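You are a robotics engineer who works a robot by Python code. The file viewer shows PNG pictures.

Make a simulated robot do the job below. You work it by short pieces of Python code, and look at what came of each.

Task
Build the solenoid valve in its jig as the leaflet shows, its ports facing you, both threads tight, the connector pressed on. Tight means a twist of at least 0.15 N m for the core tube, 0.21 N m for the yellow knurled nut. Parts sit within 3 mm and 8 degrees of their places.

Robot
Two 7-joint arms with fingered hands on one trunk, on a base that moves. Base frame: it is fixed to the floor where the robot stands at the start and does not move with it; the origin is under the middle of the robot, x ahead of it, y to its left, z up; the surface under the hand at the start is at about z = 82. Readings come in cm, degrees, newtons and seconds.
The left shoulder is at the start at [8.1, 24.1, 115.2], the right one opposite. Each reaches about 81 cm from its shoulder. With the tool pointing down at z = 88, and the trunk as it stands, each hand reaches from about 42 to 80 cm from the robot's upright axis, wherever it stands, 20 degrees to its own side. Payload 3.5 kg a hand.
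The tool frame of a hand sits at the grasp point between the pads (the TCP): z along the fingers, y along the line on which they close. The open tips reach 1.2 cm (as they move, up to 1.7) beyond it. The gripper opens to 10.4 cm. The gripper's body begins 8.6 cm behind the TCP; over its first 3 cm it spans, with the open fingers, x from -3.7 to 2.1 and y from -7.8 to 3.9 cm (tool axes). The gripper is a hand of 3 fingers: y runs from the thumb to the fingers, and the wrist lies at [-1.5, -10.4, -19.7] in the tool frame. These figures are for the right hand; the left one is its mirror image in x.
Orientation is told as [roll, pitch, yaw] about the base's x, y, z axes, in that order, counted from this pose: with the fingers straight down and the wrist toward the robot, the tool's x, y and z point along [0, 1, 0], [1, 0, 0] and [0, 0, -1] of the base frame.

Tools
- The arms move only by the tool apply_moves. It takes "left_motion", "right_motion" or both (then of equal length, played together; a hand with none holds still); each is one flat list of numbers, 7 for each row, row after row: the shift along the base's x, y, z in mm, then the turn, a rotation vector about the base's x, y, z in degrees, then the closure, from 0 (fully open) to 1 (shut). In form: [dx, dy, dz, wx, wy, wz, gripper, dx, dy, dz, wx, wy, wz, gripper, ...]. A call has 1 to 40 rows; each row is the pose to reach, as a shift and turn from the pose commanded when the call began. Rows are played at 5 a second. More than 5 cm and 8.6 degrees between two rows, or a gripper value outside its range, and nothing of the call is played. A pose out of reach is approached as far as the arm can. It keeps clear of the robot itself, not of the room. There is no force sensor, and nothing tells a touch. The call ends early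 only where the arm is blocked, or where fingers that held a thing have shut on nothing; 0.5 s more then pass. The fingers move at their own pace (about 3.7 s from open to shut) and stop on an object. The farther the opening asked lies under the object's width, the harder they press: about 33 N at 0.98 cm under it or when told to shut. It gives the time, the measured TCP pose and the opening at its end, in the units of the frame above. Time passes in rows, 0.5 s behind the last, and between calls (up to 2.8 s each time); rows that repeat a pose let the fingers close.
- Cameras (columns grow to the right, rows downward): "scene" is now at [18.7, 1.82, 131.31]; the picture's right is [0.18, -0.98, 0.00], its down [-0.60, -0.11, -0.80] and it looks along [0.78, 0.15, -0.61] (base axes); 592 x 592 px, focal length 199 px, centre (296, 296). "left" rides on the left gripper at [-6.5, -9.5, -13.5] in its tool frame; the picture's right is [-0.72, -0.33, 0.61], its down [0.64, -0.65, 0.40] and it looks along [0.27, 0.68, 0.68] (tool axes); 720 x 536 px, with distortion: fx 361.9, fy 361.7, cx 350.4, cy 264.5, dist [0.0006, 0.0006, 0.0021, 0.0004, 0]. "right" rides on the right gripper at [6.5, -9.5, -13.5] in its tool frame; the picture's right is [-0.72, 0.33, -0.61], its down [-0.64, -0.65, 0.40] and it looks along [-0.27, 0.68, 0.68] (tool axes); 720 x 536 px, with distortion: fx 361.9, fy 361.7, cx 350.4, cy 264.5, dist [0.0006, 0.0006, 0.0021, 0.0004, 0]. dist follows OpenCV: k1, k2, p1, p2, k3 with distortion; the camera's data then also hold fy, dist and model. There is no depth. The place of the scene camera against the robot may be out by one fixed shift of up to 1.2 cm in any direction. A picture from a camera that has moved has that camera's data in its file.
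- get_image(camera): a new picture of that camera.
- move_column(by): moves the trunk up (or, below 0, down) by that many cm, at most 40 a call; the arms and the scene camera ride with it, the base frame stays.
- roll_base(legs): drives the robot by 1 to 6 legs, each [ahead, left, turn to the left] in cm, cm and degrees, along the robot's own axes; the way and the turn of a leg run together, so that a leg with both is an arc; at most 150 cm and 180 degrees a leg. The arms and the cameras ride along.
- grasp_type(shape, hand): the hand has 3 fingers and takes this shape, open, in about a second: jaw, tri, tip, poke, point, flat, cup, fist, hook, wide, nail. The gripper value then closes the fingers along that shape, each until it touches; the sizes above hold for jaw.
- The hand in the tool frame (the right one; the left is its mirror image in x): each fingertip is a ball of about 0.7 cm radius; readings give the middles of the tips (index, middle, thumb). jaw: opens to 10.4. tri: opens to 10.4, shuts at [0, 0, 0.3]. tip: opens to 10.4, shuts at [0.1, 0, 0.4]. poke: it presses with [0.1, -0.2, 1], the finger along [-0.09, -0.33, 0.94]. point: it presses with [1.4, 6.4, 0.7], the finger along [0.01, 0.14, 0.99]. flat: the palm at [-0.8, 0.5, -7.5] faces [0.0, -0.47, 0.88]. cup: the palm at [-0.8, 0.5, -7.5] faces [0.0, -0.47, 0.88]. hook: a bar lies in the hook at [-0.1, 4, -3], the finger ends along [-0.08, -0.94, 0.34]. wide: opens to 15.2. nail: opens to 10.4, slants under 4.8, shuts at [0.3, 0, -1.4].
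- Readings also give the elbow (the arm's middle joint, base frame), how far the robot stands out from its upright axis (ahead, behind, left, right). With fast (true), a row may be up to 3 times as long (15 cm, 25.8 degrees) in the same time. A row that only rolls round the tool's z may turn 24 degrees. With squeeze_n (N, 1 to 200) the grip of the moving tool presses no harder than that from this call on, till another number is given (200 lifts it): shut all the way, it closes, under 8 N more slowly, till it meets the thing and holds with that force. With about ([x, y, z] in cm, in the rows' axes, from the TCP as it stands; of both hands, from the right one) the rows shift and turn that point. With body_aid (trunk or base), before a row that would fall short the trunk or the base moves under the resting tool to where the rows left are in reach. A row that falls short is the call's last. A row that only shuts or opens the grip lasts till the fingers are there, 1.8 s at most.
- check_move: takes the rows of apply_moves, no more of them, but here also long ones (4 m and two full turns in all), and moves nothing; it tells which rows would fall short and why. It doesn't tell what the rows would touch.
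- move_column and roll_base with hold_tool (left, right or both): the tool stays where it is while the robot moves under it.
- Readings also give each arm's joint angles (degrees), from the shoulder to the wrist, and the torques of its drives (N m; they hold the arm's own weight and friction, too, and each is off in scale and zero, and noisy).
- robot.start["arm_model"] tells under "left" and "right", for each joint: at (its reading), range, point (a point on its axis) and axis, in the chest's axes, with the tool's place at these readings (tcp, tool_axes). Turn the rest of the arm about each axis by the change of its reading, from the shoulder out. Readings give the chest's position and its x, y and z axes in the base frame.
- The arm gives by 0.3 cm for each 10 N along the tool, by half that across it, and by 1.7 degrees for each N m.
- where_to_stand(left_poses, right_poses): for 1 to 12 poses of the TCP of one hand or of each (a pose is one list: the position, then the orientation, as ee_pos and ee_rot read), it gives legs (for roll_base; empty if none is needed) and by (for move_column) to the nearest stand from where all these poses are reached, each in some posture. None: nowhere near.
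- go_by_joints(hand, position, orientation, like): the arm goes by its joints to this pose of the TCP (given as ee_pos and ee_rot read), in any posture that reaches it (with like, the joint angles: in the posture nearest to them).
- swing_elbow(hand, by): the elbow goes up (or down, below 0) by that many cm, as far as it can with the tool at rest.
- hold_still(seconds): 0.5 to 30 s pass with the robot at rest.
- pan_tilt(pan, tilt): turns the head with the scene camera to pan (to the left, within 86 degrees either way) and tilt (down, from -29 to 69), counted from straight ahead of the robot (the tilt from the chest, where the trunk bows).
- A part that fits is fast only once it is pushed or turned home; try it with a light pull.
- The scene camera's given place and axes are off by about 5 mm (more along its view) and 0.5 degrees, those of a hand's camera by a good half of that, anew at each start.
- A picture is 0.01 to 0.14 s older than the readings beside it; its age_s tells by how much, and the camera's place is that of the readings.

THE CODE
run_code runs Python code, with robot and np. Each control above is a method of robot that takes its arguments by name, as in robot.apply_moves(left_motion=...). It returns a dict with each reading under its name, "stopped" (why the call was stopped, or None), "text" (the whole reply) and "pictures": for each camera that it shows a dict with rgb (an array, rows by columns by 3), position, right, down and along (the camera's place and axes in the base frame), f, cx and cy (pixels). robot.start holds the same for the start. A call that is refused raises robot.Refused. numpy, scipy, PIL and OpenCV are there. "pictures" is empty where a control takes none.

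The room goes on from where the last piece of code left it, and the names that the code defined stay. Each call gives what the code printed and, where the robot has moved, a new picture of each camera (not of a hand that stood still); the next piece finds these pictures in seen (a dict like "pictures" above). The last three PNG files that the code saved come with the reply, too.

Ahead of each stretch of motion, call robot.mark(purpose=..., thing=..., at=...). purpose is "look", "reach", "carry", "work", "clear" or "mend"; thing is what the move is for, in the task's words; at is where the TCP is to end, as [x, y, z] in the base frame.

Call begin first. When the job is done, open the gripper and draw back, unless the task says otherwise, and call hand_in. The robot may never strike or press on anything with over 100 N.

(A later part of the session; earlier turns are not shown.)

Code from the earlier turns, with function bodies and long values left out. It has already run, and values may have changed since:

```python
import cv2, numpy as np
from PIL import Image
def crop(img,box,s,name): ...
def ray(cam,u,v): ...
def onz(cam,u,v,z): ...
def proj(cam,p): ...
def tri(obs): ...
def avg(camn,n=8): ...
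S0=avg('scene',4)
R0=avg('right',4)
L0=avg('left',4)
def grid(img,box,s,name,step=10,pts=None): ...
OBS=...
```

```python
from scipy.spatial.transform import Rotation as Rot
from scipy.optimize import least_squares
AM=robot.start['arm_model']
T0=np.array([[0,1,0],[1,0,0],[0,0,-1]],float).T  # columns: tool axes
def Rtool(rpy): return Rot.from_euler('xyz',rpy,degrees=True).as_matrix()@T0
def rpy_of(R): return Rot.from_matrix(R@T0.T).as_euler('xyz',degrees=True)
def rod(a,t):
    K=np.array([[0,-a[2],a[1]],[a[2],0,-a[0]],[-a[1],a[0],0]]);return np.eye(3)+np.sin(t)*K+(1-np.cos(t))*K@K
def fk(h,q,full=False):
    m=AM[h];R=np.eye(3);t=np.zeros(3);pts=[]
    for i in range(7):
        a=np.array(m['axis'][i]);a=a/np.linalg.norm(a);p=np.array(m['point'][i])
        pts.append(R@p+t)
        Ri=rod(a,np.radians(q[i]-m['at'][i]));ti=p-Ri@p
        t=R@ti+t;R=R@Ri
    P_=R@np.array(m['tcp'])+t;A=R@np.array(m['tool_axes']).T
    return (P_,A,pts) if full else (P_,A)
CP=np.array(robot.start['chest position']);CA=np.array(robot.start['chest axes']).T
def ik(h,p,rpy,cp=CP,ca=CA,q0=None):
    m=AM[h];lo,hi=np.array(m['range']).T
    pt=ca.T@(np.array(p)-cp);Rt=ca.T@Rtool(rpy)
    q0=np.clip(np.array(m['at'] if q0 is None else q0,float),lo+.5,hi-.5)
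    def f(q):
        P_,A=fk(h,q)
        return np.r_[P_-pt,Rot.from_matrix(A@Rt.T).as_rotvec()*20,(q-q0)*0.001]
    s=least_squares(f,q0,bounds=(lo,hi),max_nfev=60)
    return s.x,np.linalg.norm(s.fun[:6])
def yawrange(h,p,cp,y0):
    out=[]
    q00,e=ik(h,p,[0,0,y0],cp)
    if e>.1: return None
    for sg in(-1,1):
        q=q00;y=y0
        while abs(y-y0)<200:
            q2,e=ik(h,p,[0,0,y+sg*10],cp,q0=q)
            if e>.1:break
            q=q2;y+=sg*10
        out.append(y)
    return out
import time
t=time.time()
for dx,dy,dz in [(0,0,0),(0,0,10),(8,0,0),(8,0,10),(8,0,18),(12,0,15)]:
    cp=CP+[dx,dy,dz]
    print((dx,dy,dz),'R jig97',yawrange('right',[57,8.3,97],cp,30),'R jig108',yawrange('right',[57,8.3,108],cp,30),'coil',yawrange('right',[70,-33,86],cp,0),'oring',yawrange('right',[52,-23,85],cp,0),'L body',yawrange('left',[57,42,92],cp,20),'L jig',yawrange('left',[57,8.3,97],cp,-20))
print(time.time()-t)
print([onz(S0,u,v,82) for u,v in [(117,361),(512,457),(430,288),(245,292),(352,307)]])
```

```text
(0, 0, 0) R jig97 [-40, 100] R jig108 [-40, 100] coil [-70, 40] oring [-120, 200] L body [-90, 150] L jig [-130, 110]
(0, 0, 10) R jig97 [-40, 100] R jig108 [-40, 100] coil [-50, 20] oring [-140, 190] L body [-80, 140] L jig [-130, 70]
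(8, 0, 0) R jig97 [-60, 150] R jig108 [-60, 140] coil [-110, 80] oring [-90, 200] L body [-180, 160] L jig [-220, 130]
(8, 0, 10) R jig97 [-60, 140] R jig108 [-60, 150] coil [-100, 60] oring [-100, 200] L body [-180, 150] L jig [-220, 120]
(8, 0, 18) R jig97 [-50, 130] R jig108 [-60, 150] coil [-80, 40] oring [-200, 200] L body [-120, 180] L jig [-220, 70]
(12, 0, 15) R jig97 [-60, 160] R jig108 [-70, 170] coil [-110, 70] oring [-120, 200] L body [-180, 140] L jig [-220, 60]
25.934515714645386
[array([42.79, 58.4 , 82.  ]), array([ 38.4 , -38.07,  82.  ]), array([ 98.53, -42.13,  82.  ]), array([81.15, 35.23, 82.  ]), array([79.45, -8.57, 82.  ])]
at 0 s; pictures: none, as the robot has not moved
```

```python
robot.mark(purpose='reach',thing='valve body',at=[60.3,26.2,108.3])
r=robot.roll_base(legs=[[10,0,0]])
print(r['text'])
```

```text
time: 1.8
left_ee_pos: [60.26, 26.14, 108.18]
left_ee_rot: [-0.1, 0.1, 0.0]
left_gripper_width: 10.37
left_shape: jaw
left_fingertips: [[-0.6, 5.8, 0.31], [1.1, 5.94, 0.37], [-0.02, -5.8, 0.16]]
left_joint angles: [73.7, 43.3, -26.9, 119.1, 55.9, -115.1, 43.4]
left_joint torques: [10.83, 2.03, 4.42, 0.78, -0.37, 0.43, -0.2]
left_elbow: [39.79, 43.51, 107.45]
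right_ee_pos: [63.83, -17.56, 112.71]
right_ee_rot: [0.0, 0.0, -0.1]
right_gripper_width: 10.38
right_shape: jaw
right_fingertips: [[0.64, 5.79, 0.27], [-1.11, 5.94, 0.36], [-0.03, -5.96, 0.17]]
right_joint angles: [91.4, 30.2, -43.0, 105.5, 54.8, -115.1, 50.9]
right_joint torques: [11.86, 0.92, 4.42, 1.85, -0.38, 0.58, -0.16]
right_elbow: [45.07, -37.53, 113.32]
trunk travel left (down, up): [-24.9, 50.5]
robot x, y, heading: [10.16, 0.14, -0.0]
stands out: [61.6, 24.0, 51.5, 45.0]
chest position: [16.12, -0.08, 115.58]
chest axes: [[0.9851, -0.0011, -0.1717], [0.0011, 1.0, 0.0], [0.1717, -0.0002, 0.9851]]
head pan, tilt: [10.6, 37.3]
at 2 s; pictures: scene, right, left
```

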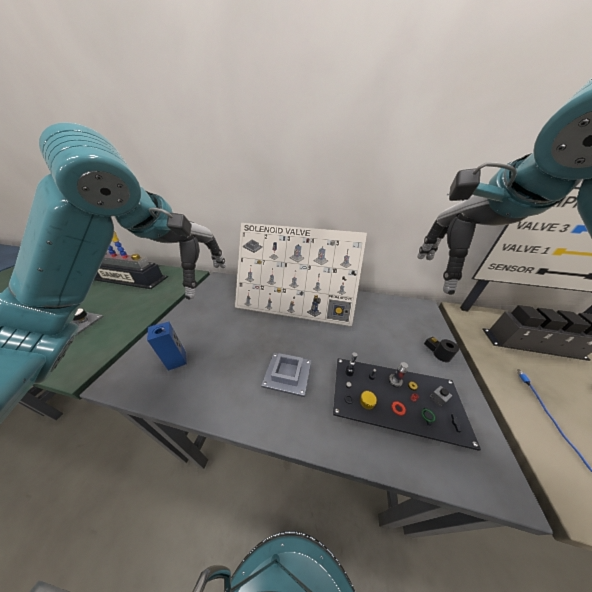

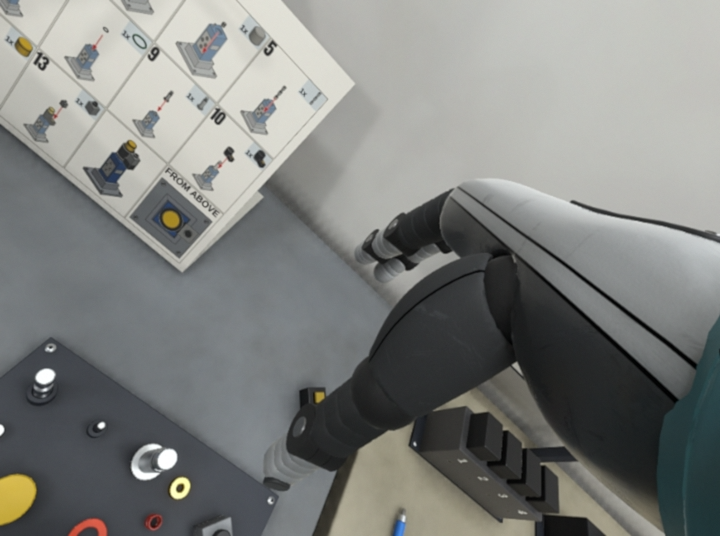

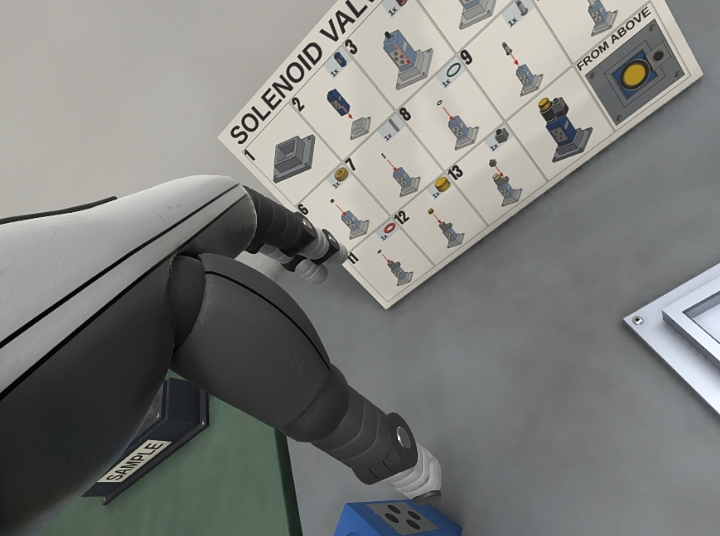

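```python
S1=avg('scene',4);R1=avg('right',4);L1=avg('left',4)
np.set_printoptions(precision=4,suppress=True)
for a,b in((S0,S1),(R0,R1),(L0,L1)):
    print(b['position'],b['position']-a['position'],b['right']-a['right'],b['along']-a['along'])
np.set_printoptions(precision=2,suppress=True)
for h in('left','right'): print(CP+CA@np.array(AM[h]['tcp']))
grid(L1['rgb'],(200,0,720,320),2.8,'a.png',step=20)
grid(R1['rgb'],(0,0,380,290),3.6,'b.png',step=20)
grid(S1['rgb'],(225,210,380,335),9,'c.png')
```

```text
[ 28.66   1.8  131.3 ] [ 9.96 -0.02 -0.01] [-0.001  -0.0002  0.    ] [ 0.     -0.0009 -0.0003]
[ 54.45 -10.95 126.04] [10.01 -0.05 -0.14] [-0.0006 -0.0015 -0.0016] [-0.0009  0.0003 -0.001 ]
[ 50.82  19.69 121.66] [10.06 -0.01  0.02] [-0.0005 -0.0004  0.0009] [ 0.0003 -0.0013 -0.0003]
[ 50.27  26.31 108.28]
[ 53.93 -17.31 112.73]
at 2 s; pictures: a.png, b.png, c.png
```

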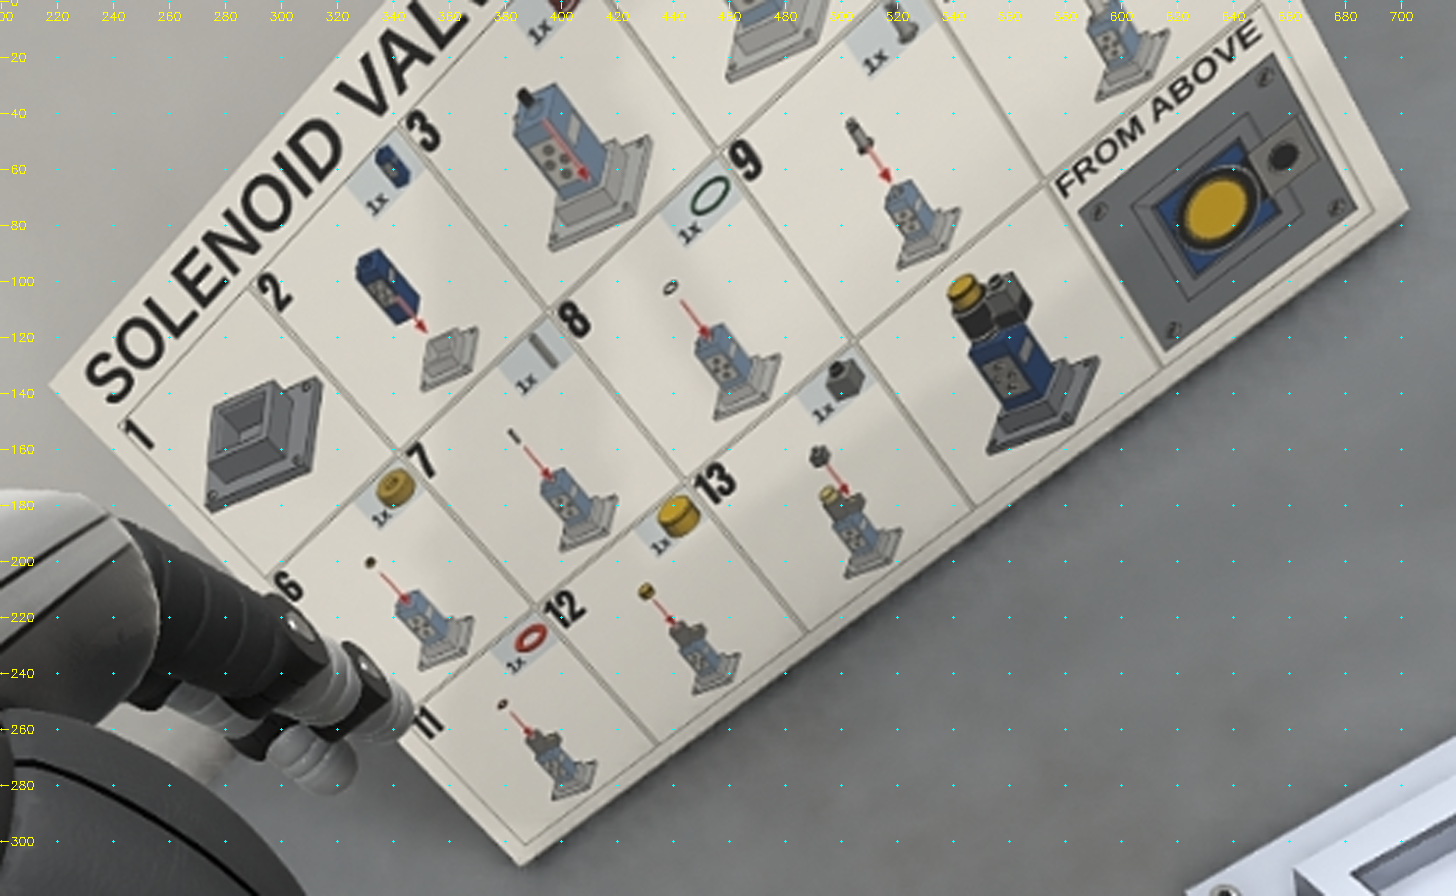

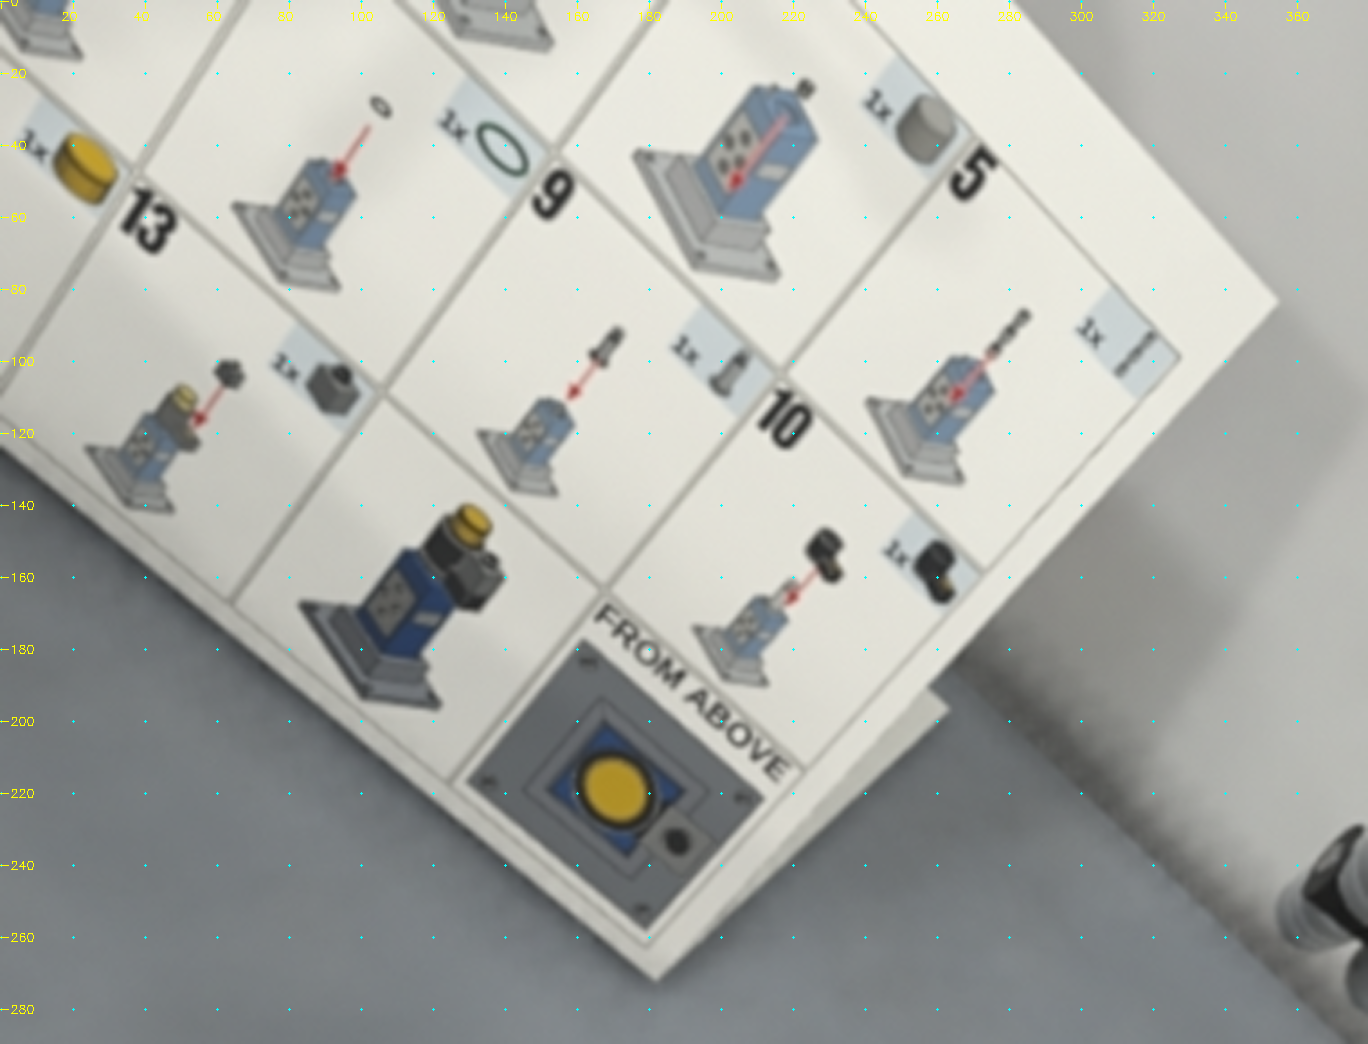

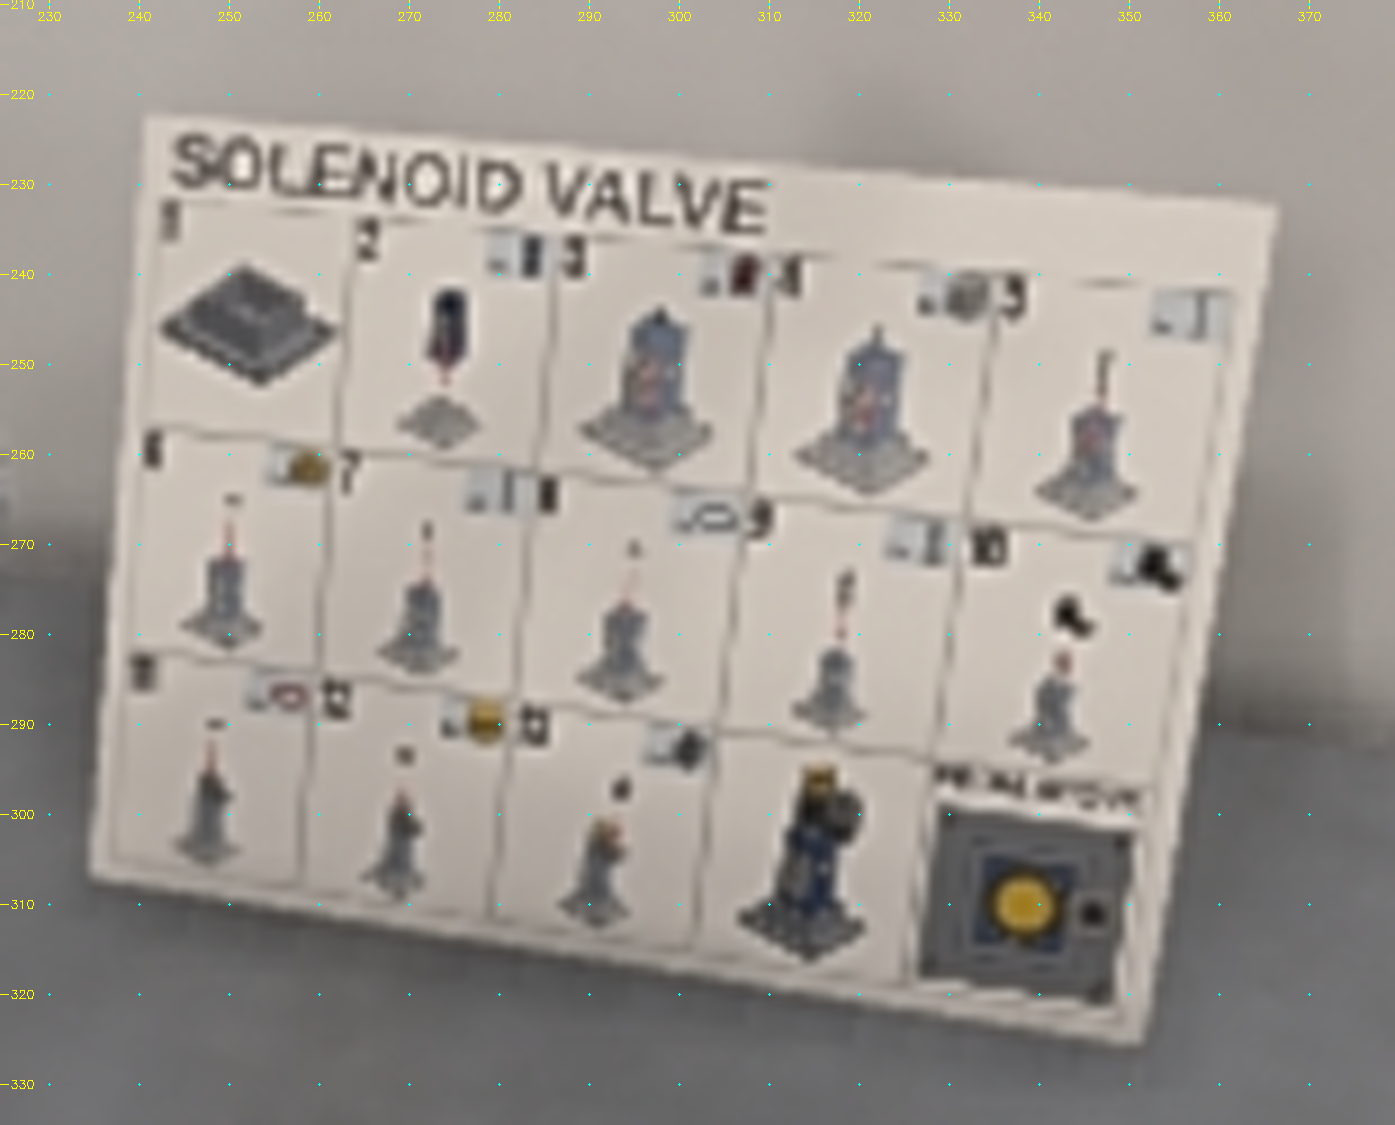

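```python
grid(S1['rgb'],(255,330,490,455),6.5,'a.png')
grid(R1['rgb'],(0,325,340,536),4.4,'b.png')
a=grid(S1['rgb'],(138,315,198,378),11,None,step=5)
b=grid(L1['rgb'],(325,480,475,536),5,None)
c=grid(L1['rgb'],(615,280,720,350),5,None)
def mosaic(ims,name,W=1500):
    x=y=h=0;pos=[]
    for i in ims:
        if x+i.shape[1]>W and x>0: x=0;y+=h+4;h=0
        pos.append((x,y));x+=i.shape[1]+4;h=max(h,i.shape[0])
    o=np.zeros((y+h,max(p[0]+i.shape[1] for p,i in zip(pos,ims)),3),np.uint8)
    for (x,y),i in zip(pos,ims): o[y:y+i.shape[0],x:x+i.shape[1]]=i
    Image.fromarray(o).save(name)
mosaic([a,b,c],'c.png')
```

```text
at 2 s; pictures: a.png, b.png, c.png
```

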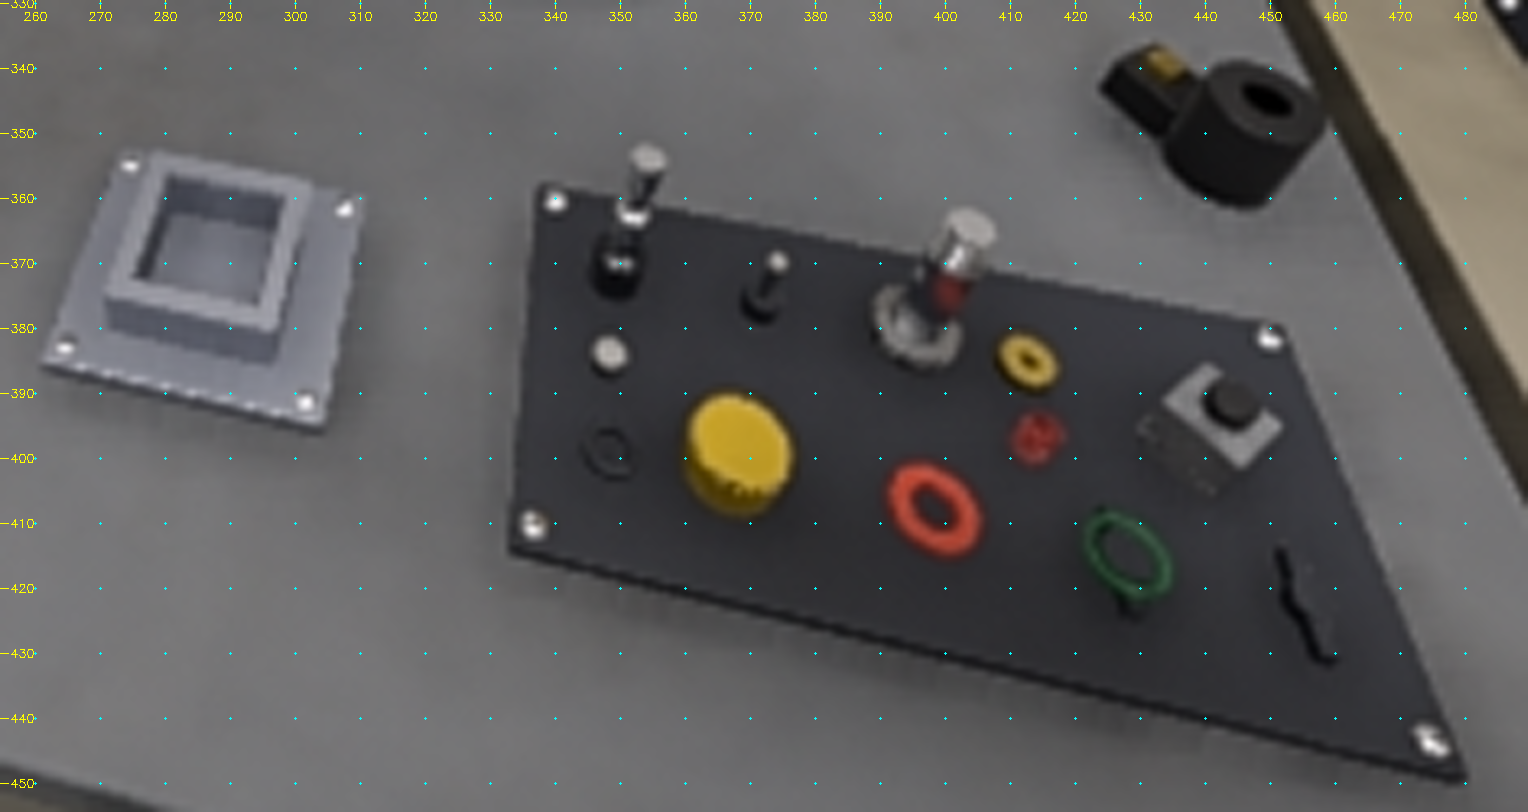

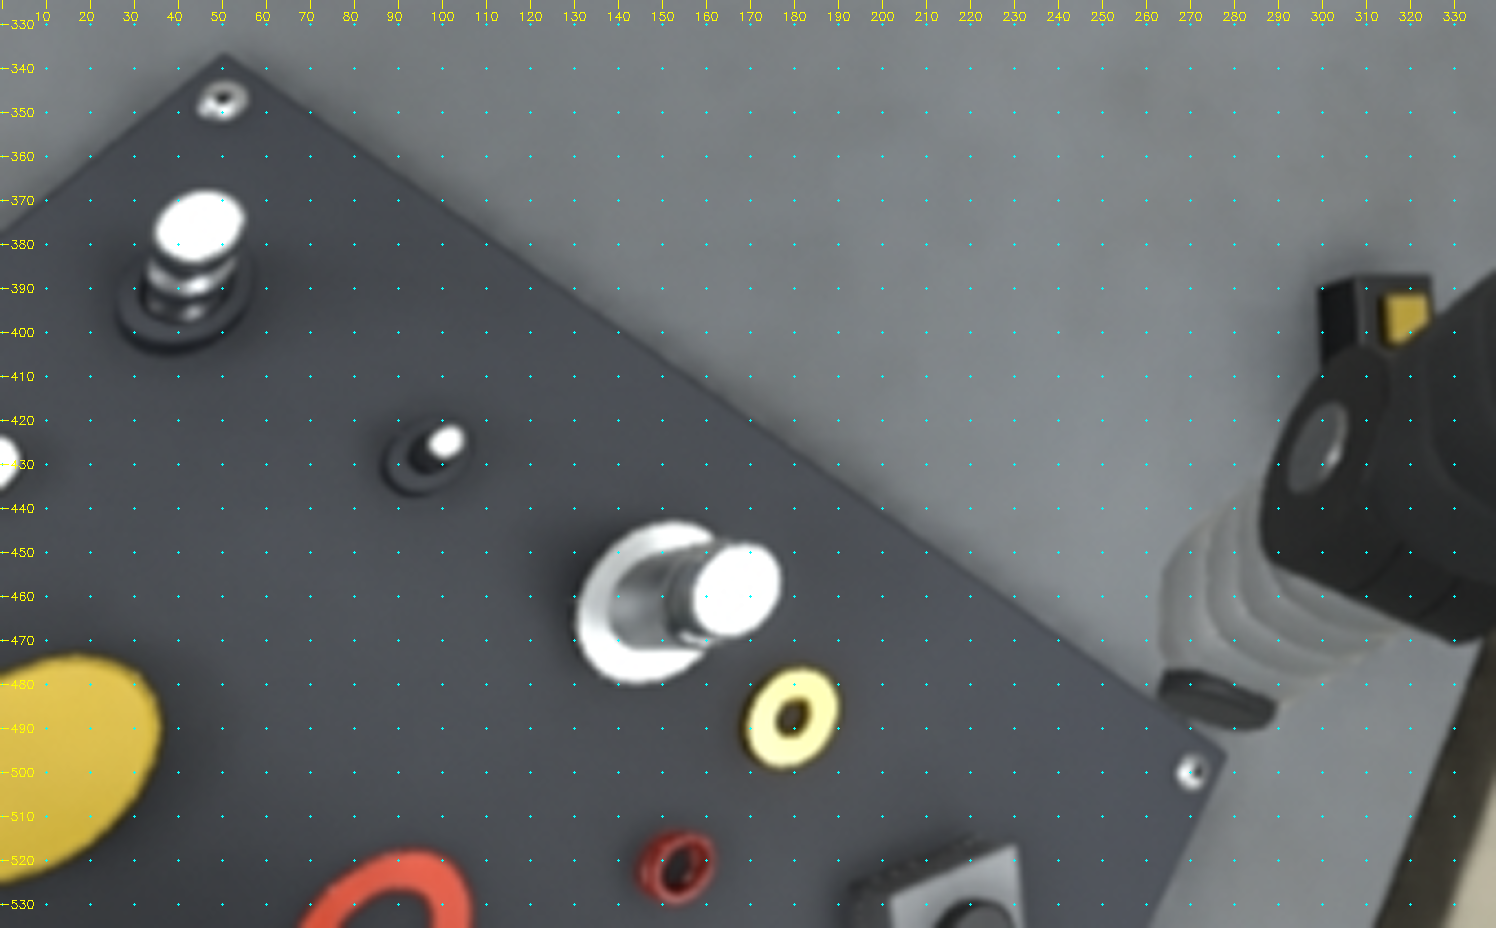

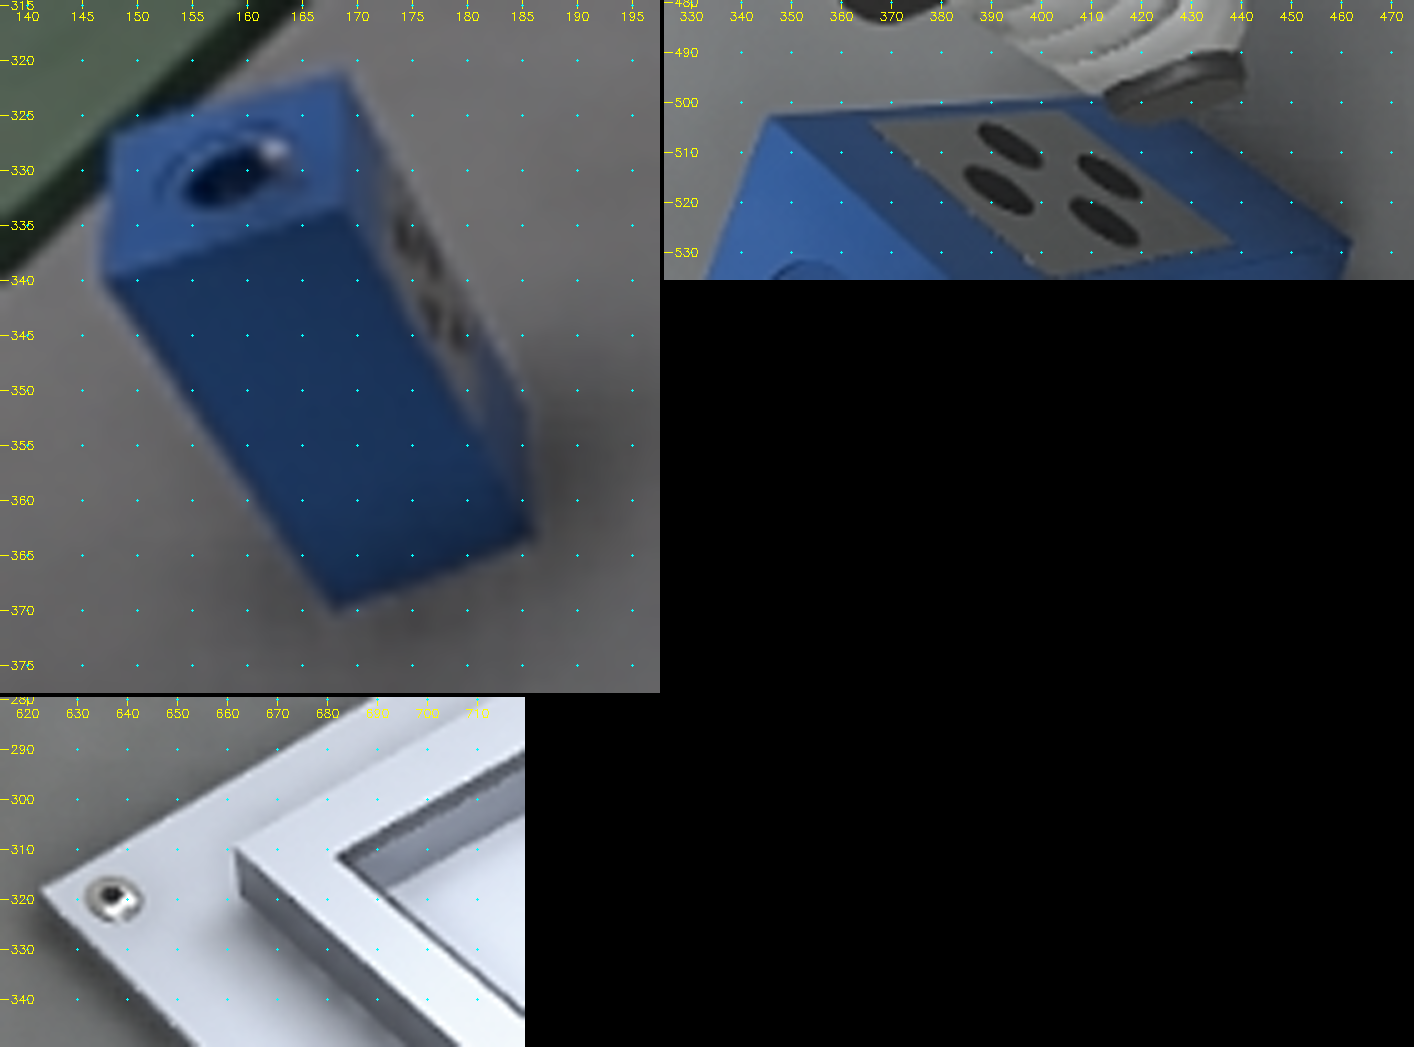

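```python
V={}
def addview(n,cam,kind): 
    cam=dict(cam);cam['kind']=kind;V[n]=cam
for n,c,k in[('S0',S0,'scene'),('S1',S1,'scene'),('L0',L0,'left'),('L1',L1,'left'),('R0',R0,'right'),('R1',R1,'right')]: addview(n,c,k)
O={}
def ob(view,d,s=0.4):
    for k,uv in d.items(): O[(view,k)]=(np.array(uv,float),s)
for k,v in OBS.items():
    for c,u,vv in v:
        ob('S0' if c is S0 else 'L0' if c is L0 else 'R0',{k:(u,vv)})
O[('R0','trayNR')]=(O[('R0','trayNR')][0],1.5)
ob('L1',dict(sTL=(216.6,137),sBL=(385.6,308.8),sBR=(703.1,73.8),g42=(572.7,64.5),g32=(505.6,121.3),g31=(456.3,53.4),g22=(445.2,171.6),jigFL=(637.3,320),jiFL=(681.5,311.5),joFL=(661,309.5),jpFL=(622,318),bT2=(345.5,502.8),bB1=(462.3,527.8)))
ob('R1',dict(sTR=(354.8,82.8),sBR=(181.7,272),g42=(168.1,163.7),g32=(106.2,109.2),g31=(153.7,40.9),g22=(37,48.4),g41=(217,102.3),trayFL=(50.2,347.3),spool=(44.9,375.9),pin=(101,424.8),tube=(167,458.5),bush=(179.8,487.5),spring=(154.5,521.5),trayFR=(270.7,500),tcFL=(50.7,336.3)))
ob('S1',dict(sTL=(240.5,222.2),sTR=(366.6,232.2),sBR=(351.4,325.5),sBL=(234.3,306.9),jigFL=(274.5,355),jigFR=(307.7,361.7),jigNL=(264.6,383),jigNR=(301.6,391.4),trayFL=(340.1,360.6),trayNL=(336.6,410.2),trayFR=(450,381.5),trayNR=(474.7,443.4),spool=(354.3,353.9),cap=(348.4,383.7),pin=(374.4,369.6),nut=(368.5,397.6),tube=(403.8,364.8),bush=(412.8,385),spring=(414.7,396),washer=(398.4,407.7),oring=(428.2,415),conn=(444.8,391.3),coil=(449.6,344.7),coilpin=(434,339),bT0=(146.8,340),bT1=(168.8,333),bT2=(169,320.8),bT3=(147.7,326.7),bB0=(168,370.3),bB1=(186.4,363.5),jiFL=(280.3,356),jiFR=(298.3,359.7),jiNL=(274.7,372),jiNR=(294.6,376.5)))
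ob('S0',dict(bT0=(175.3,311.3),bT1=(193.5,306.3),bT3=(174.5,301.5),bB0=(189.8,341.3),bB1=(205.5,336),jigNR=(307.3,356.8)))
ob('L0',dict(sTL=(212.5,105.8),sBL=(361.8,261.2),sBR=(621.5,49.5),g42=(512.2,42.2),g32=(456.5,90.5),g31=(414.2,32.8),g22=(405.5,135.8),jiFL=(582.5,233),jiFR=(633,199),jiNR=(682.5,233),jiNL=(624,269.3),joFL=(569,233.8),jpFL=(545.3,248),jpFR=(644.7,179.6),tcFL=(694.5,118.5)))
ob('R0',dict(sTR=(381.2,58.9),sBR=(227.2,226.1),g42=(219.5,128.6),g32=(168.6,80.9),g31=(212.6,22.9),g22=(114.1,28.6),g41=(262.4,75.8),jpFR=(53.5,236.7),tcFL=(129.3,267.5)))
def camR(c):
    M=np.stack([c['right'],c['down'],c['along']],1);u,s,vt=np.linalg.svd(M);return u@vt
def applyc(c,d):
    R=camR(c);o=dict(c);o['position']=np.array(c['position'])+R@d[:3];R=R@Rot.from_rotvec(np.radians(d[3:6])).as_matrix()
    o['right'],o['down'],o['along']=R.T;return o
def fproj(c,p):
    q=np.atleast_2d(p)-c['position'];z=q@c['along'];x=q@c['right']/z;y=q@c['down']/z
    if 'dist' in c:
        k1,k2,p1,p2,k3=c['dist'];r2=x*x+y*y;g=1+k1*r2+k2*r2*r2
        x,y=x*g+2*p1*x*y+p2*(r2+2*x*x),y*g+p1*(r2+2*y*y)+2*p2*x*y
    return np.stack([c['f']*x+c['cx'],c.get('fy',c['f'])*y+c['cy']],1)
MNT={k:np.zeros(6) for k in('scene','left','right')};X={};C={}
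LEVEL=[['jigFL','jigFR','jigNL','jigNR'],['trayFL','trayFR','trayNL','trayNR'],['jiFL','jiFR','jiNL','jiNR','joFL','joFR','joNL','joNR'],['bT0','bT1','bT2','bT3'],['bB0','bB1','bB2','bB3'],['jpFL','jpFR','jpNL','jpNR'],['sTL','sTR'],['sBL','sBR'],['tcFL','tcFR','tcNL','tcNR']]
VERT=[['bT0','bB0'],['bT1','bB1'],['bT2','bB2'],['bT3','bB3']]
EXTRA=[]
def ba(verbose=True):
    vs=[v for v in V if any(k[0]==v for k in O)]
    names=sorted({k[1] for k in O});names=[n for n in names if sum(k[1]==n for k in O)>1]
    for n in names:
        if n not in X: X[n]=tri([(applyc(V[v],MNT[V[v]['kind']]),*O[(v,n)][0]) for v in vs if (v,n) in O])[0]
    ks=list(MNT);ni={n:i for i,n in enumerate(names)}
    x0=np.r_[np.concatenate([MNT[k] for k in ks]),np.zeros(6*len(vs)),np.concatenate([X[n] for n in names])]
    D={v:[n for n in names if (v,n) in O] for v in vs}
    DI={v:(np.array([ni[n] for n in D[v]],int),np.array([O[(v,n)][0] for n in D[v]]).reshape(-1,2),np.array([O[(v,n)][1] for n in D[v]])) for v in vs}
    def un(x):
        m={k:x[6*i:6*i+6] for i,k in enumerate(ks)};dv=x[18:18+6*len(vs)].reshape(-1,6);return m,dv,x[18+6*len(vs):].reshape(-1,3)
    cache={}
    def f(x):
        m,dv,Pt=un(x);r=[]
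        for i,v in enumerate(vs):
            d=m[V[v]['kind']]+dv[i];I,U,S_=DI[v];key=(d.tobytes(),Pt[I].tobytes())
            if (v,key) not in cache: cache[(v,key)]=((fproj(applyc(V[v],d),Pt[I])-U)/S_[:,None]).ravel()
            r.append(cache[(v,key)])
            r.append(dv[i]/np.array(V[v].get('sig',[.05,.05,.05,.07,.07,.07])))
        r.append(m['scene']/[.8,.8,.9,.4,.4,.4]);r.append(m['left']/[.2,.2,.25,.25,.25,.25]);r.append(m['right']/[.2,.2,.25,.25,.25,.25])
        for g in LEVEL:
            z=np.array([Pt[ni[n],2] for n in g if n in ni])
            if len(z)>1:r.append((z-z.mean())/.01)
        for g in VERT:
            if all(n in ni for n in g): r.append((Pt[ni[g[0]],:2]-Pt[ni[g[1]],:2])/.02)
        for e in EXTRA: r.append(e(m,lambda n:Pt[ni[n]]))
        return np.concatenate(r)
    s=least_squares(f,x0,loss='soft_l1',f_scale=2,max_nfev=25)
    m,dv,Pt=un(s.x);sd=np.sqrt(np.diag(np.linalg.pinv(s.jac.T@s.jac)));sm,_,sP=un(sd)
    global SD,DV
    SD={n:sP[ni[n]] for n in names};DV={v:dv[i] for i,v in enumerate(vs)}
    for k in ks: MNT[k]=m[k].copy();print(k,m[k],sm[k])
    for n in names: X[n]=Pt[ni[n]].copy()
    for i,v in enumerate(vs):
        C[v]=applyc(V[v],m[V[v]['kind']]+dv[i]);I,U,S_=DI[v]
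        if len(I)==0: continue
        e=np.linalg.norm(fproj(C[v],Pt[I])-U,axis=1)
        if verbose or e.max()>1.5: print(v,'rms %.2f'%np.sqrt((e**2).mean()),dv[i],[(n,round(float(a),1)) for n,a in zip(D[v],e) if a>1.2])
ba()
for n in X: print(n,X[n],SD[n])
```

```text
scene [ 0.25  0.02 -0.01 -0.19  0.06  0.12] [0.25 0.28 0.27 0.23 0.2  0.19]
left [-0.28 -0.    0.18 -0.09  0.22 -0.8 ] [0.22 0.18 0.21 0.21 0.23 0.23]
right [-0.08 -0.31 -0.29 -0.08  0.01 -0.03] [0.18 0.22 0.22 0.19 0.2  0.18]
S0 rms 0.54 [ 0.03  0.   -0.    0.01  0.01  0.01] []
S1 rms 1.09 [-0.    0.    0.02 -0.06 -0.01  0.  ] [('bT0', 1.3), ('bT2', 1.8), ('sBL', 2.3), ('sTL', 4.5)]
L0 rms 1.77 [ 0.02 -0.09  0.25  0.05  0.02 -0.1 ] [('g22', 1.7), ('jigFR', 2.5), ('joFL', 1.6), ('jpFL', 1.4), ('jpFR', 1.8), ('sBR', 5.5), ('sTL', 2.4), ('tcFL', 1.3)]
L1 rms 2.72 [-0.09  0.12 -0.11 -0.07  0.12 -0.14] [('bB1', 5.1), ('g22', 1.9), ('g32', 1.5), ('sBL', 3.8), ('sBR', 4.5), ('sTL', 5.3)]
R0 rms 1.62 [-0.04 -0.05  0.03  0.01 -0.   -0.  ] [('jigFR', 4.8), ('jpFR', 3.5), ('sBR', 4.1), ('sTR', 3.0)]
R1 rms 1.46 [ 0.04  0.02 -0.16 -0.01  0.02 -0.05] [('sBR', 3.6), ('sTR', 4.1)]
bB0 [52.13 40.75 83.4 ] [0.3  0.38 0.44]
bB1 [54.51 36.71 83.5 ] [0.27 0.34 0.44]
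bT0 [52.13 40.75 95.78] [0.3  0.38 0.35]
bT1 [54.52 36.72 95.78] [0.28 0.34 0.35]
bT2 [57.84 38.94 95.78] [0.27 0.34 0.35]
bT3 [55.76 43.6  95.78] [0.33 0.43 0.35]
bush [ 58.68 -21.86  84.46] [0.26 0.27 0.38]
cap [56.22 -6.47 84.2 ] [0.25 0.22 0.42]
coil [ 69.38 -32.27  88.99] [0.47 0.45 0.58]
coilpin [ 72.47 -30.35  87.12] [0.52 0.44 0.62]
conn [ 56.38 -26.74  87.76] [0.27 0.32 0.43]
g22 [83.37 16.41 90.9 ] [0.38 0.25 0.36]
g31 [87.34  8.17 98.67] [0.39 0.22 0.3 ]
g32 [82.88  8.28 91.07] [0.36 0.22 0.35]
g41 [87.71  0.43 98.15] [0.59 0.26 0.47]
g42 [82.48  0.28 91.17] [0.36 0.22 0.34]
jiFL [59.01 11.41 87.37] [0.24 0.21 0.34]
jiFR [58.73  6.67 87.37] [0.24 0.21 0.34]
jiNL [54.16 11.63 87.37] [0.23 0.21 0.34]
jiNR [53.98  6.85 87.37] [0.23 0.21 0.34]
jigFL [60.81 13.42 84.64] [0.25 0.22 0.36]
jigFR [60.62  4.09 84.64] [0.26 0.23 0.36]
jigNL [52.65 13.79 84.64] [0.23 0.22 0.36]
jigNR [52.17  4.61 84.64] [0.25 0.22 0.36]
joFL [59.81 12.21 87.37] [0.24 0.21 0.34]
jpFL [62.12 13.84 83.06] [0.27 0.23 0.42]
jpFR [61.78  3.06 83.07] [0.26 0.22 0.42]
nut [ 53.01 -10.64  85.45] [0.24 0.23 0.4 ]
oring [ 51.99 -23.1   84.67] [0.25 0.29 0.41]
pin [ 59.56 -12.41  86.77] [0.25 0.23 0.36]
sBL [77.01 32.48 84.62] [0.46 0.35 0.46]
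sBR [76.65 -8.   84.61] [0.35 0.25 0.46]
sTL [ 91.45  32.04 108.99] [0.95 0.46 0.32]
sTR [ 93.08  -9.11 108.97] [0.81 0.28 0.32]
spool [59.83 -6.87 91.29] [0.24 0.21 0.33]
spring [ 55.69 -21.35  84.99] [0.25 0.27 0.38]
tcFL [63.9  -3.93 83.41] [0.27 0.22 0.37]
trayFL [63.06 -4.64 83.66] [0.26 0.22 0.36]
trayFR [ 61.71 -31.6   83.66] [0.28 0.34 0.36]
trayNL [49.88 -3.93 83.66] [0.23 0.22 0.36]
trayNR [ 48.45 -31.03  83.66] [0.26 0.34 0.36]
tube [ 59.23 -17.93  91.03] [0.25 0.25 0.34]
washer [ 52.78 -17.44  83.92] [0.25 0.26 0.41]
at 2 s; pictures: none, as the robot has not moved
```

```python
import scipy.optimize as so
def least_squares(f,x0,**k):
    if k.get('loss')=='soft_l1':
        s=so.least_squares(f,x0,method='lm',max_nfev=20*len(x0))
        return so.least_squares(f,s.x,loss='soft_l1',f_scale=2,max_nfev=12,x_scale='jac')
    return so.least_squares(f,x0,**k)
t=time.time();ba();print(time.time()-t)
for n in X: print(n,X[n],SD[n])
```

```text
scene [ 0.33  0.56  0.24 -0.38  0.25  0.12] [0.22 0.23 0.24 0.19 0.18 0.16]
left [-0.04 -0.    0.34 -0.02 -0.14 -0.25] [0.17 0.17 0.22 0.17 0.18 0.16]
right [ 0.08  0.07 -0.3  -0.03 -0.16 -0.07] [0.17 0.17 0.22 0.17 0.19 0.16]
S0 rms 0.21 [ 0.    0.01 -0.01 -0.01  0.01  0.  ] []
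S1 rms 0.28 [-0.   -0.    0.01 -0.   -0.    0.  ] []
L0 rms 0.81 [-0.02 -0.01  0.01  0.02 -0.02 -0.02] [('g22', 3.0), ('g32', 1.5)]
L1 rms 0.21 [ 0.01  0.01  0.01 -0.02  0.01  0.  ] []
R0 rms 0.22 [-0.04 -0.    0.03 -0.02 -0.02  0.02] []
R1 rms 0.26 [ 0.04  0.   -0.04  0.01  0.   -0.03] []
0.396838903427124
bB0 [52.05 40.5  82.34] [0.25 0.28 0.35]
bB1 [54.83 36.94 82.34] [0.24 0.25 0.35]
bT0 [52.05 40.5  94.68] [0.25 0.28 0.29]
bT1 [54.83 36.94 94.68] [0.24 0.25 0.29]
bT2 [58.49 39.74 94.68] [0.24 0.27 0.29]
bT3 [55.76 43.43 94.68] [0.27 0.31 0.29]
bush [ 58.64 -22.35  83.48] [0.24 0.23 0.33]
cap [55.95 -6.73 83.8 ] [0.23 0.19 0.35]
coil [ 70.49 -33.73  86.85] [0.41 0.38 0.48]
coilpin [ 73.66 -31.68  84.97] [0.46 0.38 0.52]
conn [ 56.49 -27.5   86.45] [0.25 0.27 0.37]
g22 [83.28 16.3  90.68] [0.32 0.2  0.29]
g31 [87.35  8.06 98.39] [0.32 0.19 0.26]
g32 [82.92  8.22 90.7 ] [0.31 0.19 0.29]
g41 [87.96  0.34 97.66] [0.55 0.24 0.43]
g42 [82.63  0.19 90.65] [0.31 0.19 0.28]
jiFL [59.61 11.24 85.55] [0.23 0.18 0.29]
jiFR [59.38  6.28 85.55] [0.23 0.18 0.29]
jiNL [54.65 11.48 85.55] [0.22 0.18 0.29]
jiNR [54.42  6.49 85.55] [0.22 0.18 0.29]
jigFL [61.42 13.39 83.03] [0.24 0.18 0.3 ]
jigFR [60.95  3.98 83.03] [0.24 0.18 0.3 ]
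jigNL [53.   13.8  83.03] [0.22 0.18 0.3 ]
jigNR [52.44  4.32 83.03] [0.23 0.19 0.3 ]
joFL [60.45 12.06 85.55] [0.23 0.18 0.29]
jpFL [62.25 14.08 82.83] [0.24 0.19 0.3 ]
jpFR [61.72  3.16 82.83] [0.24 0.18 0.3 ]
nut [ 52.77 -10.93  84.91] [0.23 0.19 0.34]
oring [ 51.86 -23.62  83.72] [0.23 0.24 0.36]
pin [ 59.48 -12.73  86.06] [0.23 0.2  0.31]
sBL [79.37 33.51 82.51] [0.33 0.27 0.32]
sBR [77.39 -8.53 82.51] [0.3  0.21 0.32]
sTL [ 93.99  32.69 108.73] [0.64 0.31 0.28]
sTR [ 92.12  -9.27 108.73] [0.51 0.21 0.28]
spool [59.73 -7.12 90.7 ] [0.22 0.18 0.28]
spring [ 55.59 -21.82  84.11] [0.23 0.23 0.32]
tcFL [63.89 -4.03 82.66] [0.25 0.19 0.3 ]
trayFL [63.06 -4.77 82.82] [0.24 0.19 0.3 ]
trayFR [ 61.71 -32.2   82.82] [0.26 0.29 0.3 ]
trayNL [49.64 -4.11 82.82] [0.22 0.19 0.3 ]
trayNR [ 48.27 -31.54  82.82] [0.24 0.29 0.3 ]
tube [ 59.2  -18.36  90.2 ] [0.23 0.21 0.29]
washer [ 52.61 -17.83  83.13] [0.23 0.22 0.36]
at 2 s; pictures: none, as the robot has not moved
```

```python
del O[('L0','g22')]
CMD={'left':dict(p=np.array([60.28,26.2,108.2]),rpy=np.zeros(3),g=0.),'right':dict(p=np.array([63.94,-17.43,112.68]),rpy=np.zeros(3),g=0.)}
LAST=r;LOG=[]
def path(h,wps,v=4.0,w=8.0,blend=2.5,n=None):
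    # wps: list of (pos, yaw or rpy or None); corners are rounded; eased at both ends
    c=CMD[h];pts=[np.r_[c['p'],c['rpy']]]
    for p,o in wps:
        o=pts[-1][3:] if o is None else ([0,0,o] if np.isscalar(o) else o)
        pts.append(np.r_[p,o].astype(float))
    cost=lambda a,b:max(np.linalg.norm(b[:3]-a[:3])/v,np.linalg.norm(b[3:]-a[3:])/w,1e-9)
    D=[pts[0]]
    for i in range(1,len(pts)-1):
        a,b,c_=pts[i-1:i+2]
        la=np.linalg.norm(b[:3]-a[:3]);lb=np.linalg.norm(c_[:3]-b[:3]);d=min(blend,la*.5,lb*.5)
        if d<1e-6: D.append(b);continue
        A=b+(a-b)*d/la;B=b+(c_-b)*d/lb
        for t in np.linspace(0,1,9): D.append((1-t)**2*A+2*t*(1-t)*b+t*t*B)
    D.append(pts[-1]);D=np.array(D)
    s=np.r_[0,np.cumsum([cost(a,b) for a,b in zip(D[:-1],D[1:])])];L=s[-1]
    def prof(n):
        i=np.arange(n);return np.minimum(1,np.minimum(i+1,n-i)/2.5) if n>3 else np.ones(n)
    if n is None:
        n=1
        while prof(n).sum()/prof(n).max()<L-1e-6:n+=1
    u=np.cumsum(prof(n));u=u/u[-1]*L
    return np.stack([np.interp(u,s,D[:,k]) for k in range(6)],1)
def rows(h,Q,g):
    c=CMD[h];R0_=Rtool(c['rpy']);out=[]
    G=np.broadcast_to(c['g'] if g is None else g,(len(Q),))
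    for q,gg in zip(Q,G):
        if np.allclose(q[3:5],c['rpy'][:2]): rv=np.array([0,0,q[5]-c['rpy'][2]])
        else: rv=Rot.from_matrix(Rtool(q[3:])@R0_.T).as_rotvec(degrees=True)
        out+=list((q[:3]-c['p'])*10)+list(rv)+[gg]
    return [float(a) for a in out],float(G[-1])
def state(r,h):
    cp=np.array(r['chest position']);ca=np.array(r['chest axes']).T
    print(h,'t',r['time'],'cmd',CMD[h]['p'],CMD[h]['rpy'],'err',np.array(r[h+'_ee_pos'])-CMD[h]['p'],(np.array(r[h+'_ee_rot'])-CMD[h]['rpy']+180)%360-180,'w',r[h+'_gripper_width'],'stopped',r['stopped'])
    print('   tips',r[h+'_fingertips'],'q',r[h+'_joint angles'],'tau',r[h+'_joint torques'],'chest',cp)
def play(plan,**k):
    # plan: {hand:(Q,g)}
    global LAST
    a={};ge={}
    for h,(Q,g) in plan.items(): a[h+'_motion'],ge[h]=rows(h,Q,g)
    r=robot.apply_moves(**a,**k);LAST=r
    for h,(Q,g) in plan.items():
        CMD[h].update(p=Q[-1,:3].copy(),rpy=Q[-1,3:].copy(),g=ge[h]);state(r,h)
        LOG.append((h,CMD[h]['p'].copy(),CMD[h]['rpy'].copy(),{k_:v_ for k_,v_ in r.items() if k_!='pictures'}))
    if r['stopped']: print(r['text']);raise RuntimeError('stopped: '+str(r['stopped']))
    return r
def go(h,wps,g=None,v=4.0,w=8.0,blend=2.5,n=None,**k):
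    return play({h:(path(h,wps,v,w,blend,n),g)},**k)
def chk(h,wps,**k):
    r=robot.check_move(**{h+'_motion':rows(h,path(h,wps,**k),None)[0]});print(r['text'])
def grip(h,g,n=1,**k):
    c=CMD[h];return play({h:(np.tile(np.r_[c['p'],c['rpy']],(n,1)),g)},**k)
gw=lambda w:float(np.clip(1-w/10.4,0,1))
def snap(n,kind,k=4):
    c=avg(kind,k);addview(n,c,kind)
    if kind!='scene':
        V[n]['cmd']=(CMD[kind]['p'].copy(),CMD[kind]['rpy'].copy());V[n]['ee']=(np.array(LAST[kind+'_ee_pos']),np.array(LAST[kind+'_ee_rot']));V[n]['tips']=np.array(LAST[kind+'_fingertips'])
    C[n]=applyc(V[n],MNT[kind]);return C[n]
B=np.array([55.28,40.15])
chk('left',[([*B,99],38),([*B,92.5],38),([*B,99],38),([57,8.87,99],-92.8),([57,8.87,93],-92.8)])
robot.mark(purpose='reach',thing='valve body',at=[*B,92.7])
r=go('left',[([*B+[0.3,-0.8],103],34),([*B,98],38)],g=gw(7.5),blend=5)
print(r['pictures'].keys())
snap('L2','left');
```

```text
every row is in reach
left fingertips at the last pose, as now bent (base frame): [[56.1, 3.1, 92.8], [57.8, 2.9, 92.7], [57.3, 14.7, 92.9]]
left t 3.6 cmd [55.28 40.15 98.  ] [ 0.  0. 38.] err [0.15 0.1  0.2 ] [-0.1  0.   0.2] w 7.38 stopped None
   tips [[-0.58, 4.37, 0.44], [1.13, 4.53, 0.42], [-0.05, -4.49, 0.27]] q [62.4, 78.3, -43.3, 128.7, 53.5, -97.0, 79.3] tau [7.83, 4.53, 5.5, 0.85, -0.63, 0.07, -0.07] chest [ 16.06  -0.01 115.66]
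dict_keys([])
at 4 s; pictures: scene, left
```

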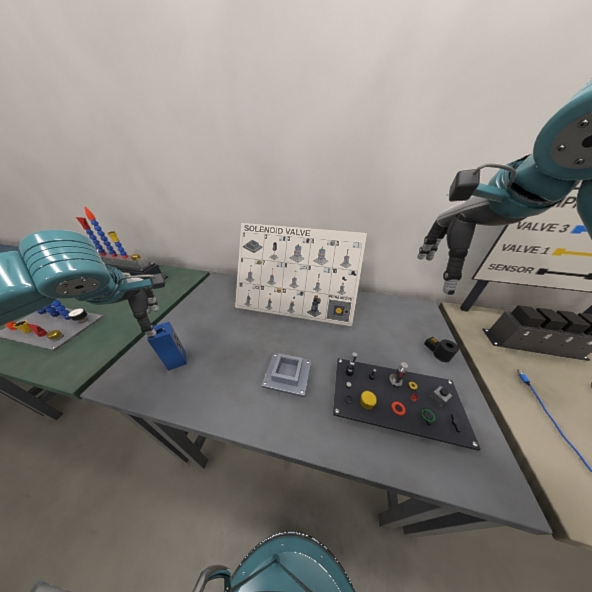

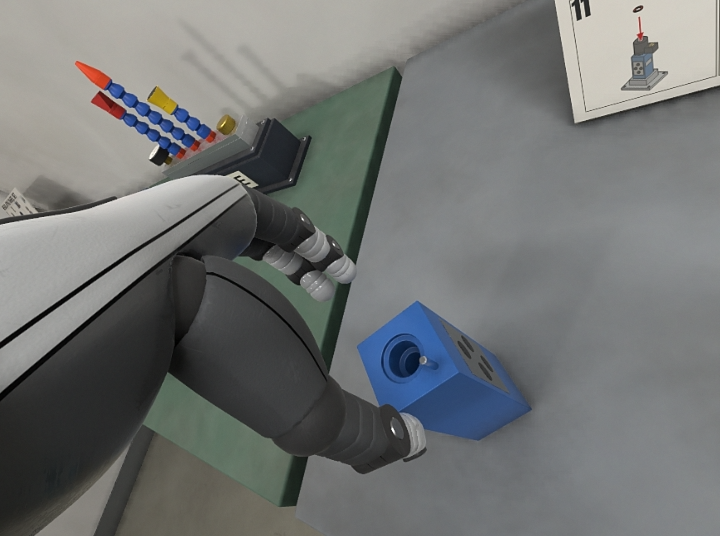

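```python
c=C['L2']
grid(c['rgb'],(345,290,545,450),7,'a.png',pts=fproj(c,np.array([X[k] for k in['bT0','bT1','bT2','bT3','bB0','bB1']])))
grid(c['rgb'],(555,0,720,135),8,'b.png',pts=fproj(c,X['sBL']))
grid(c['rgb'],(370,325,450,395),16,'c.png',step=5)
```

```text
at 4 s; pictures: a.png, b.png, c.png
```

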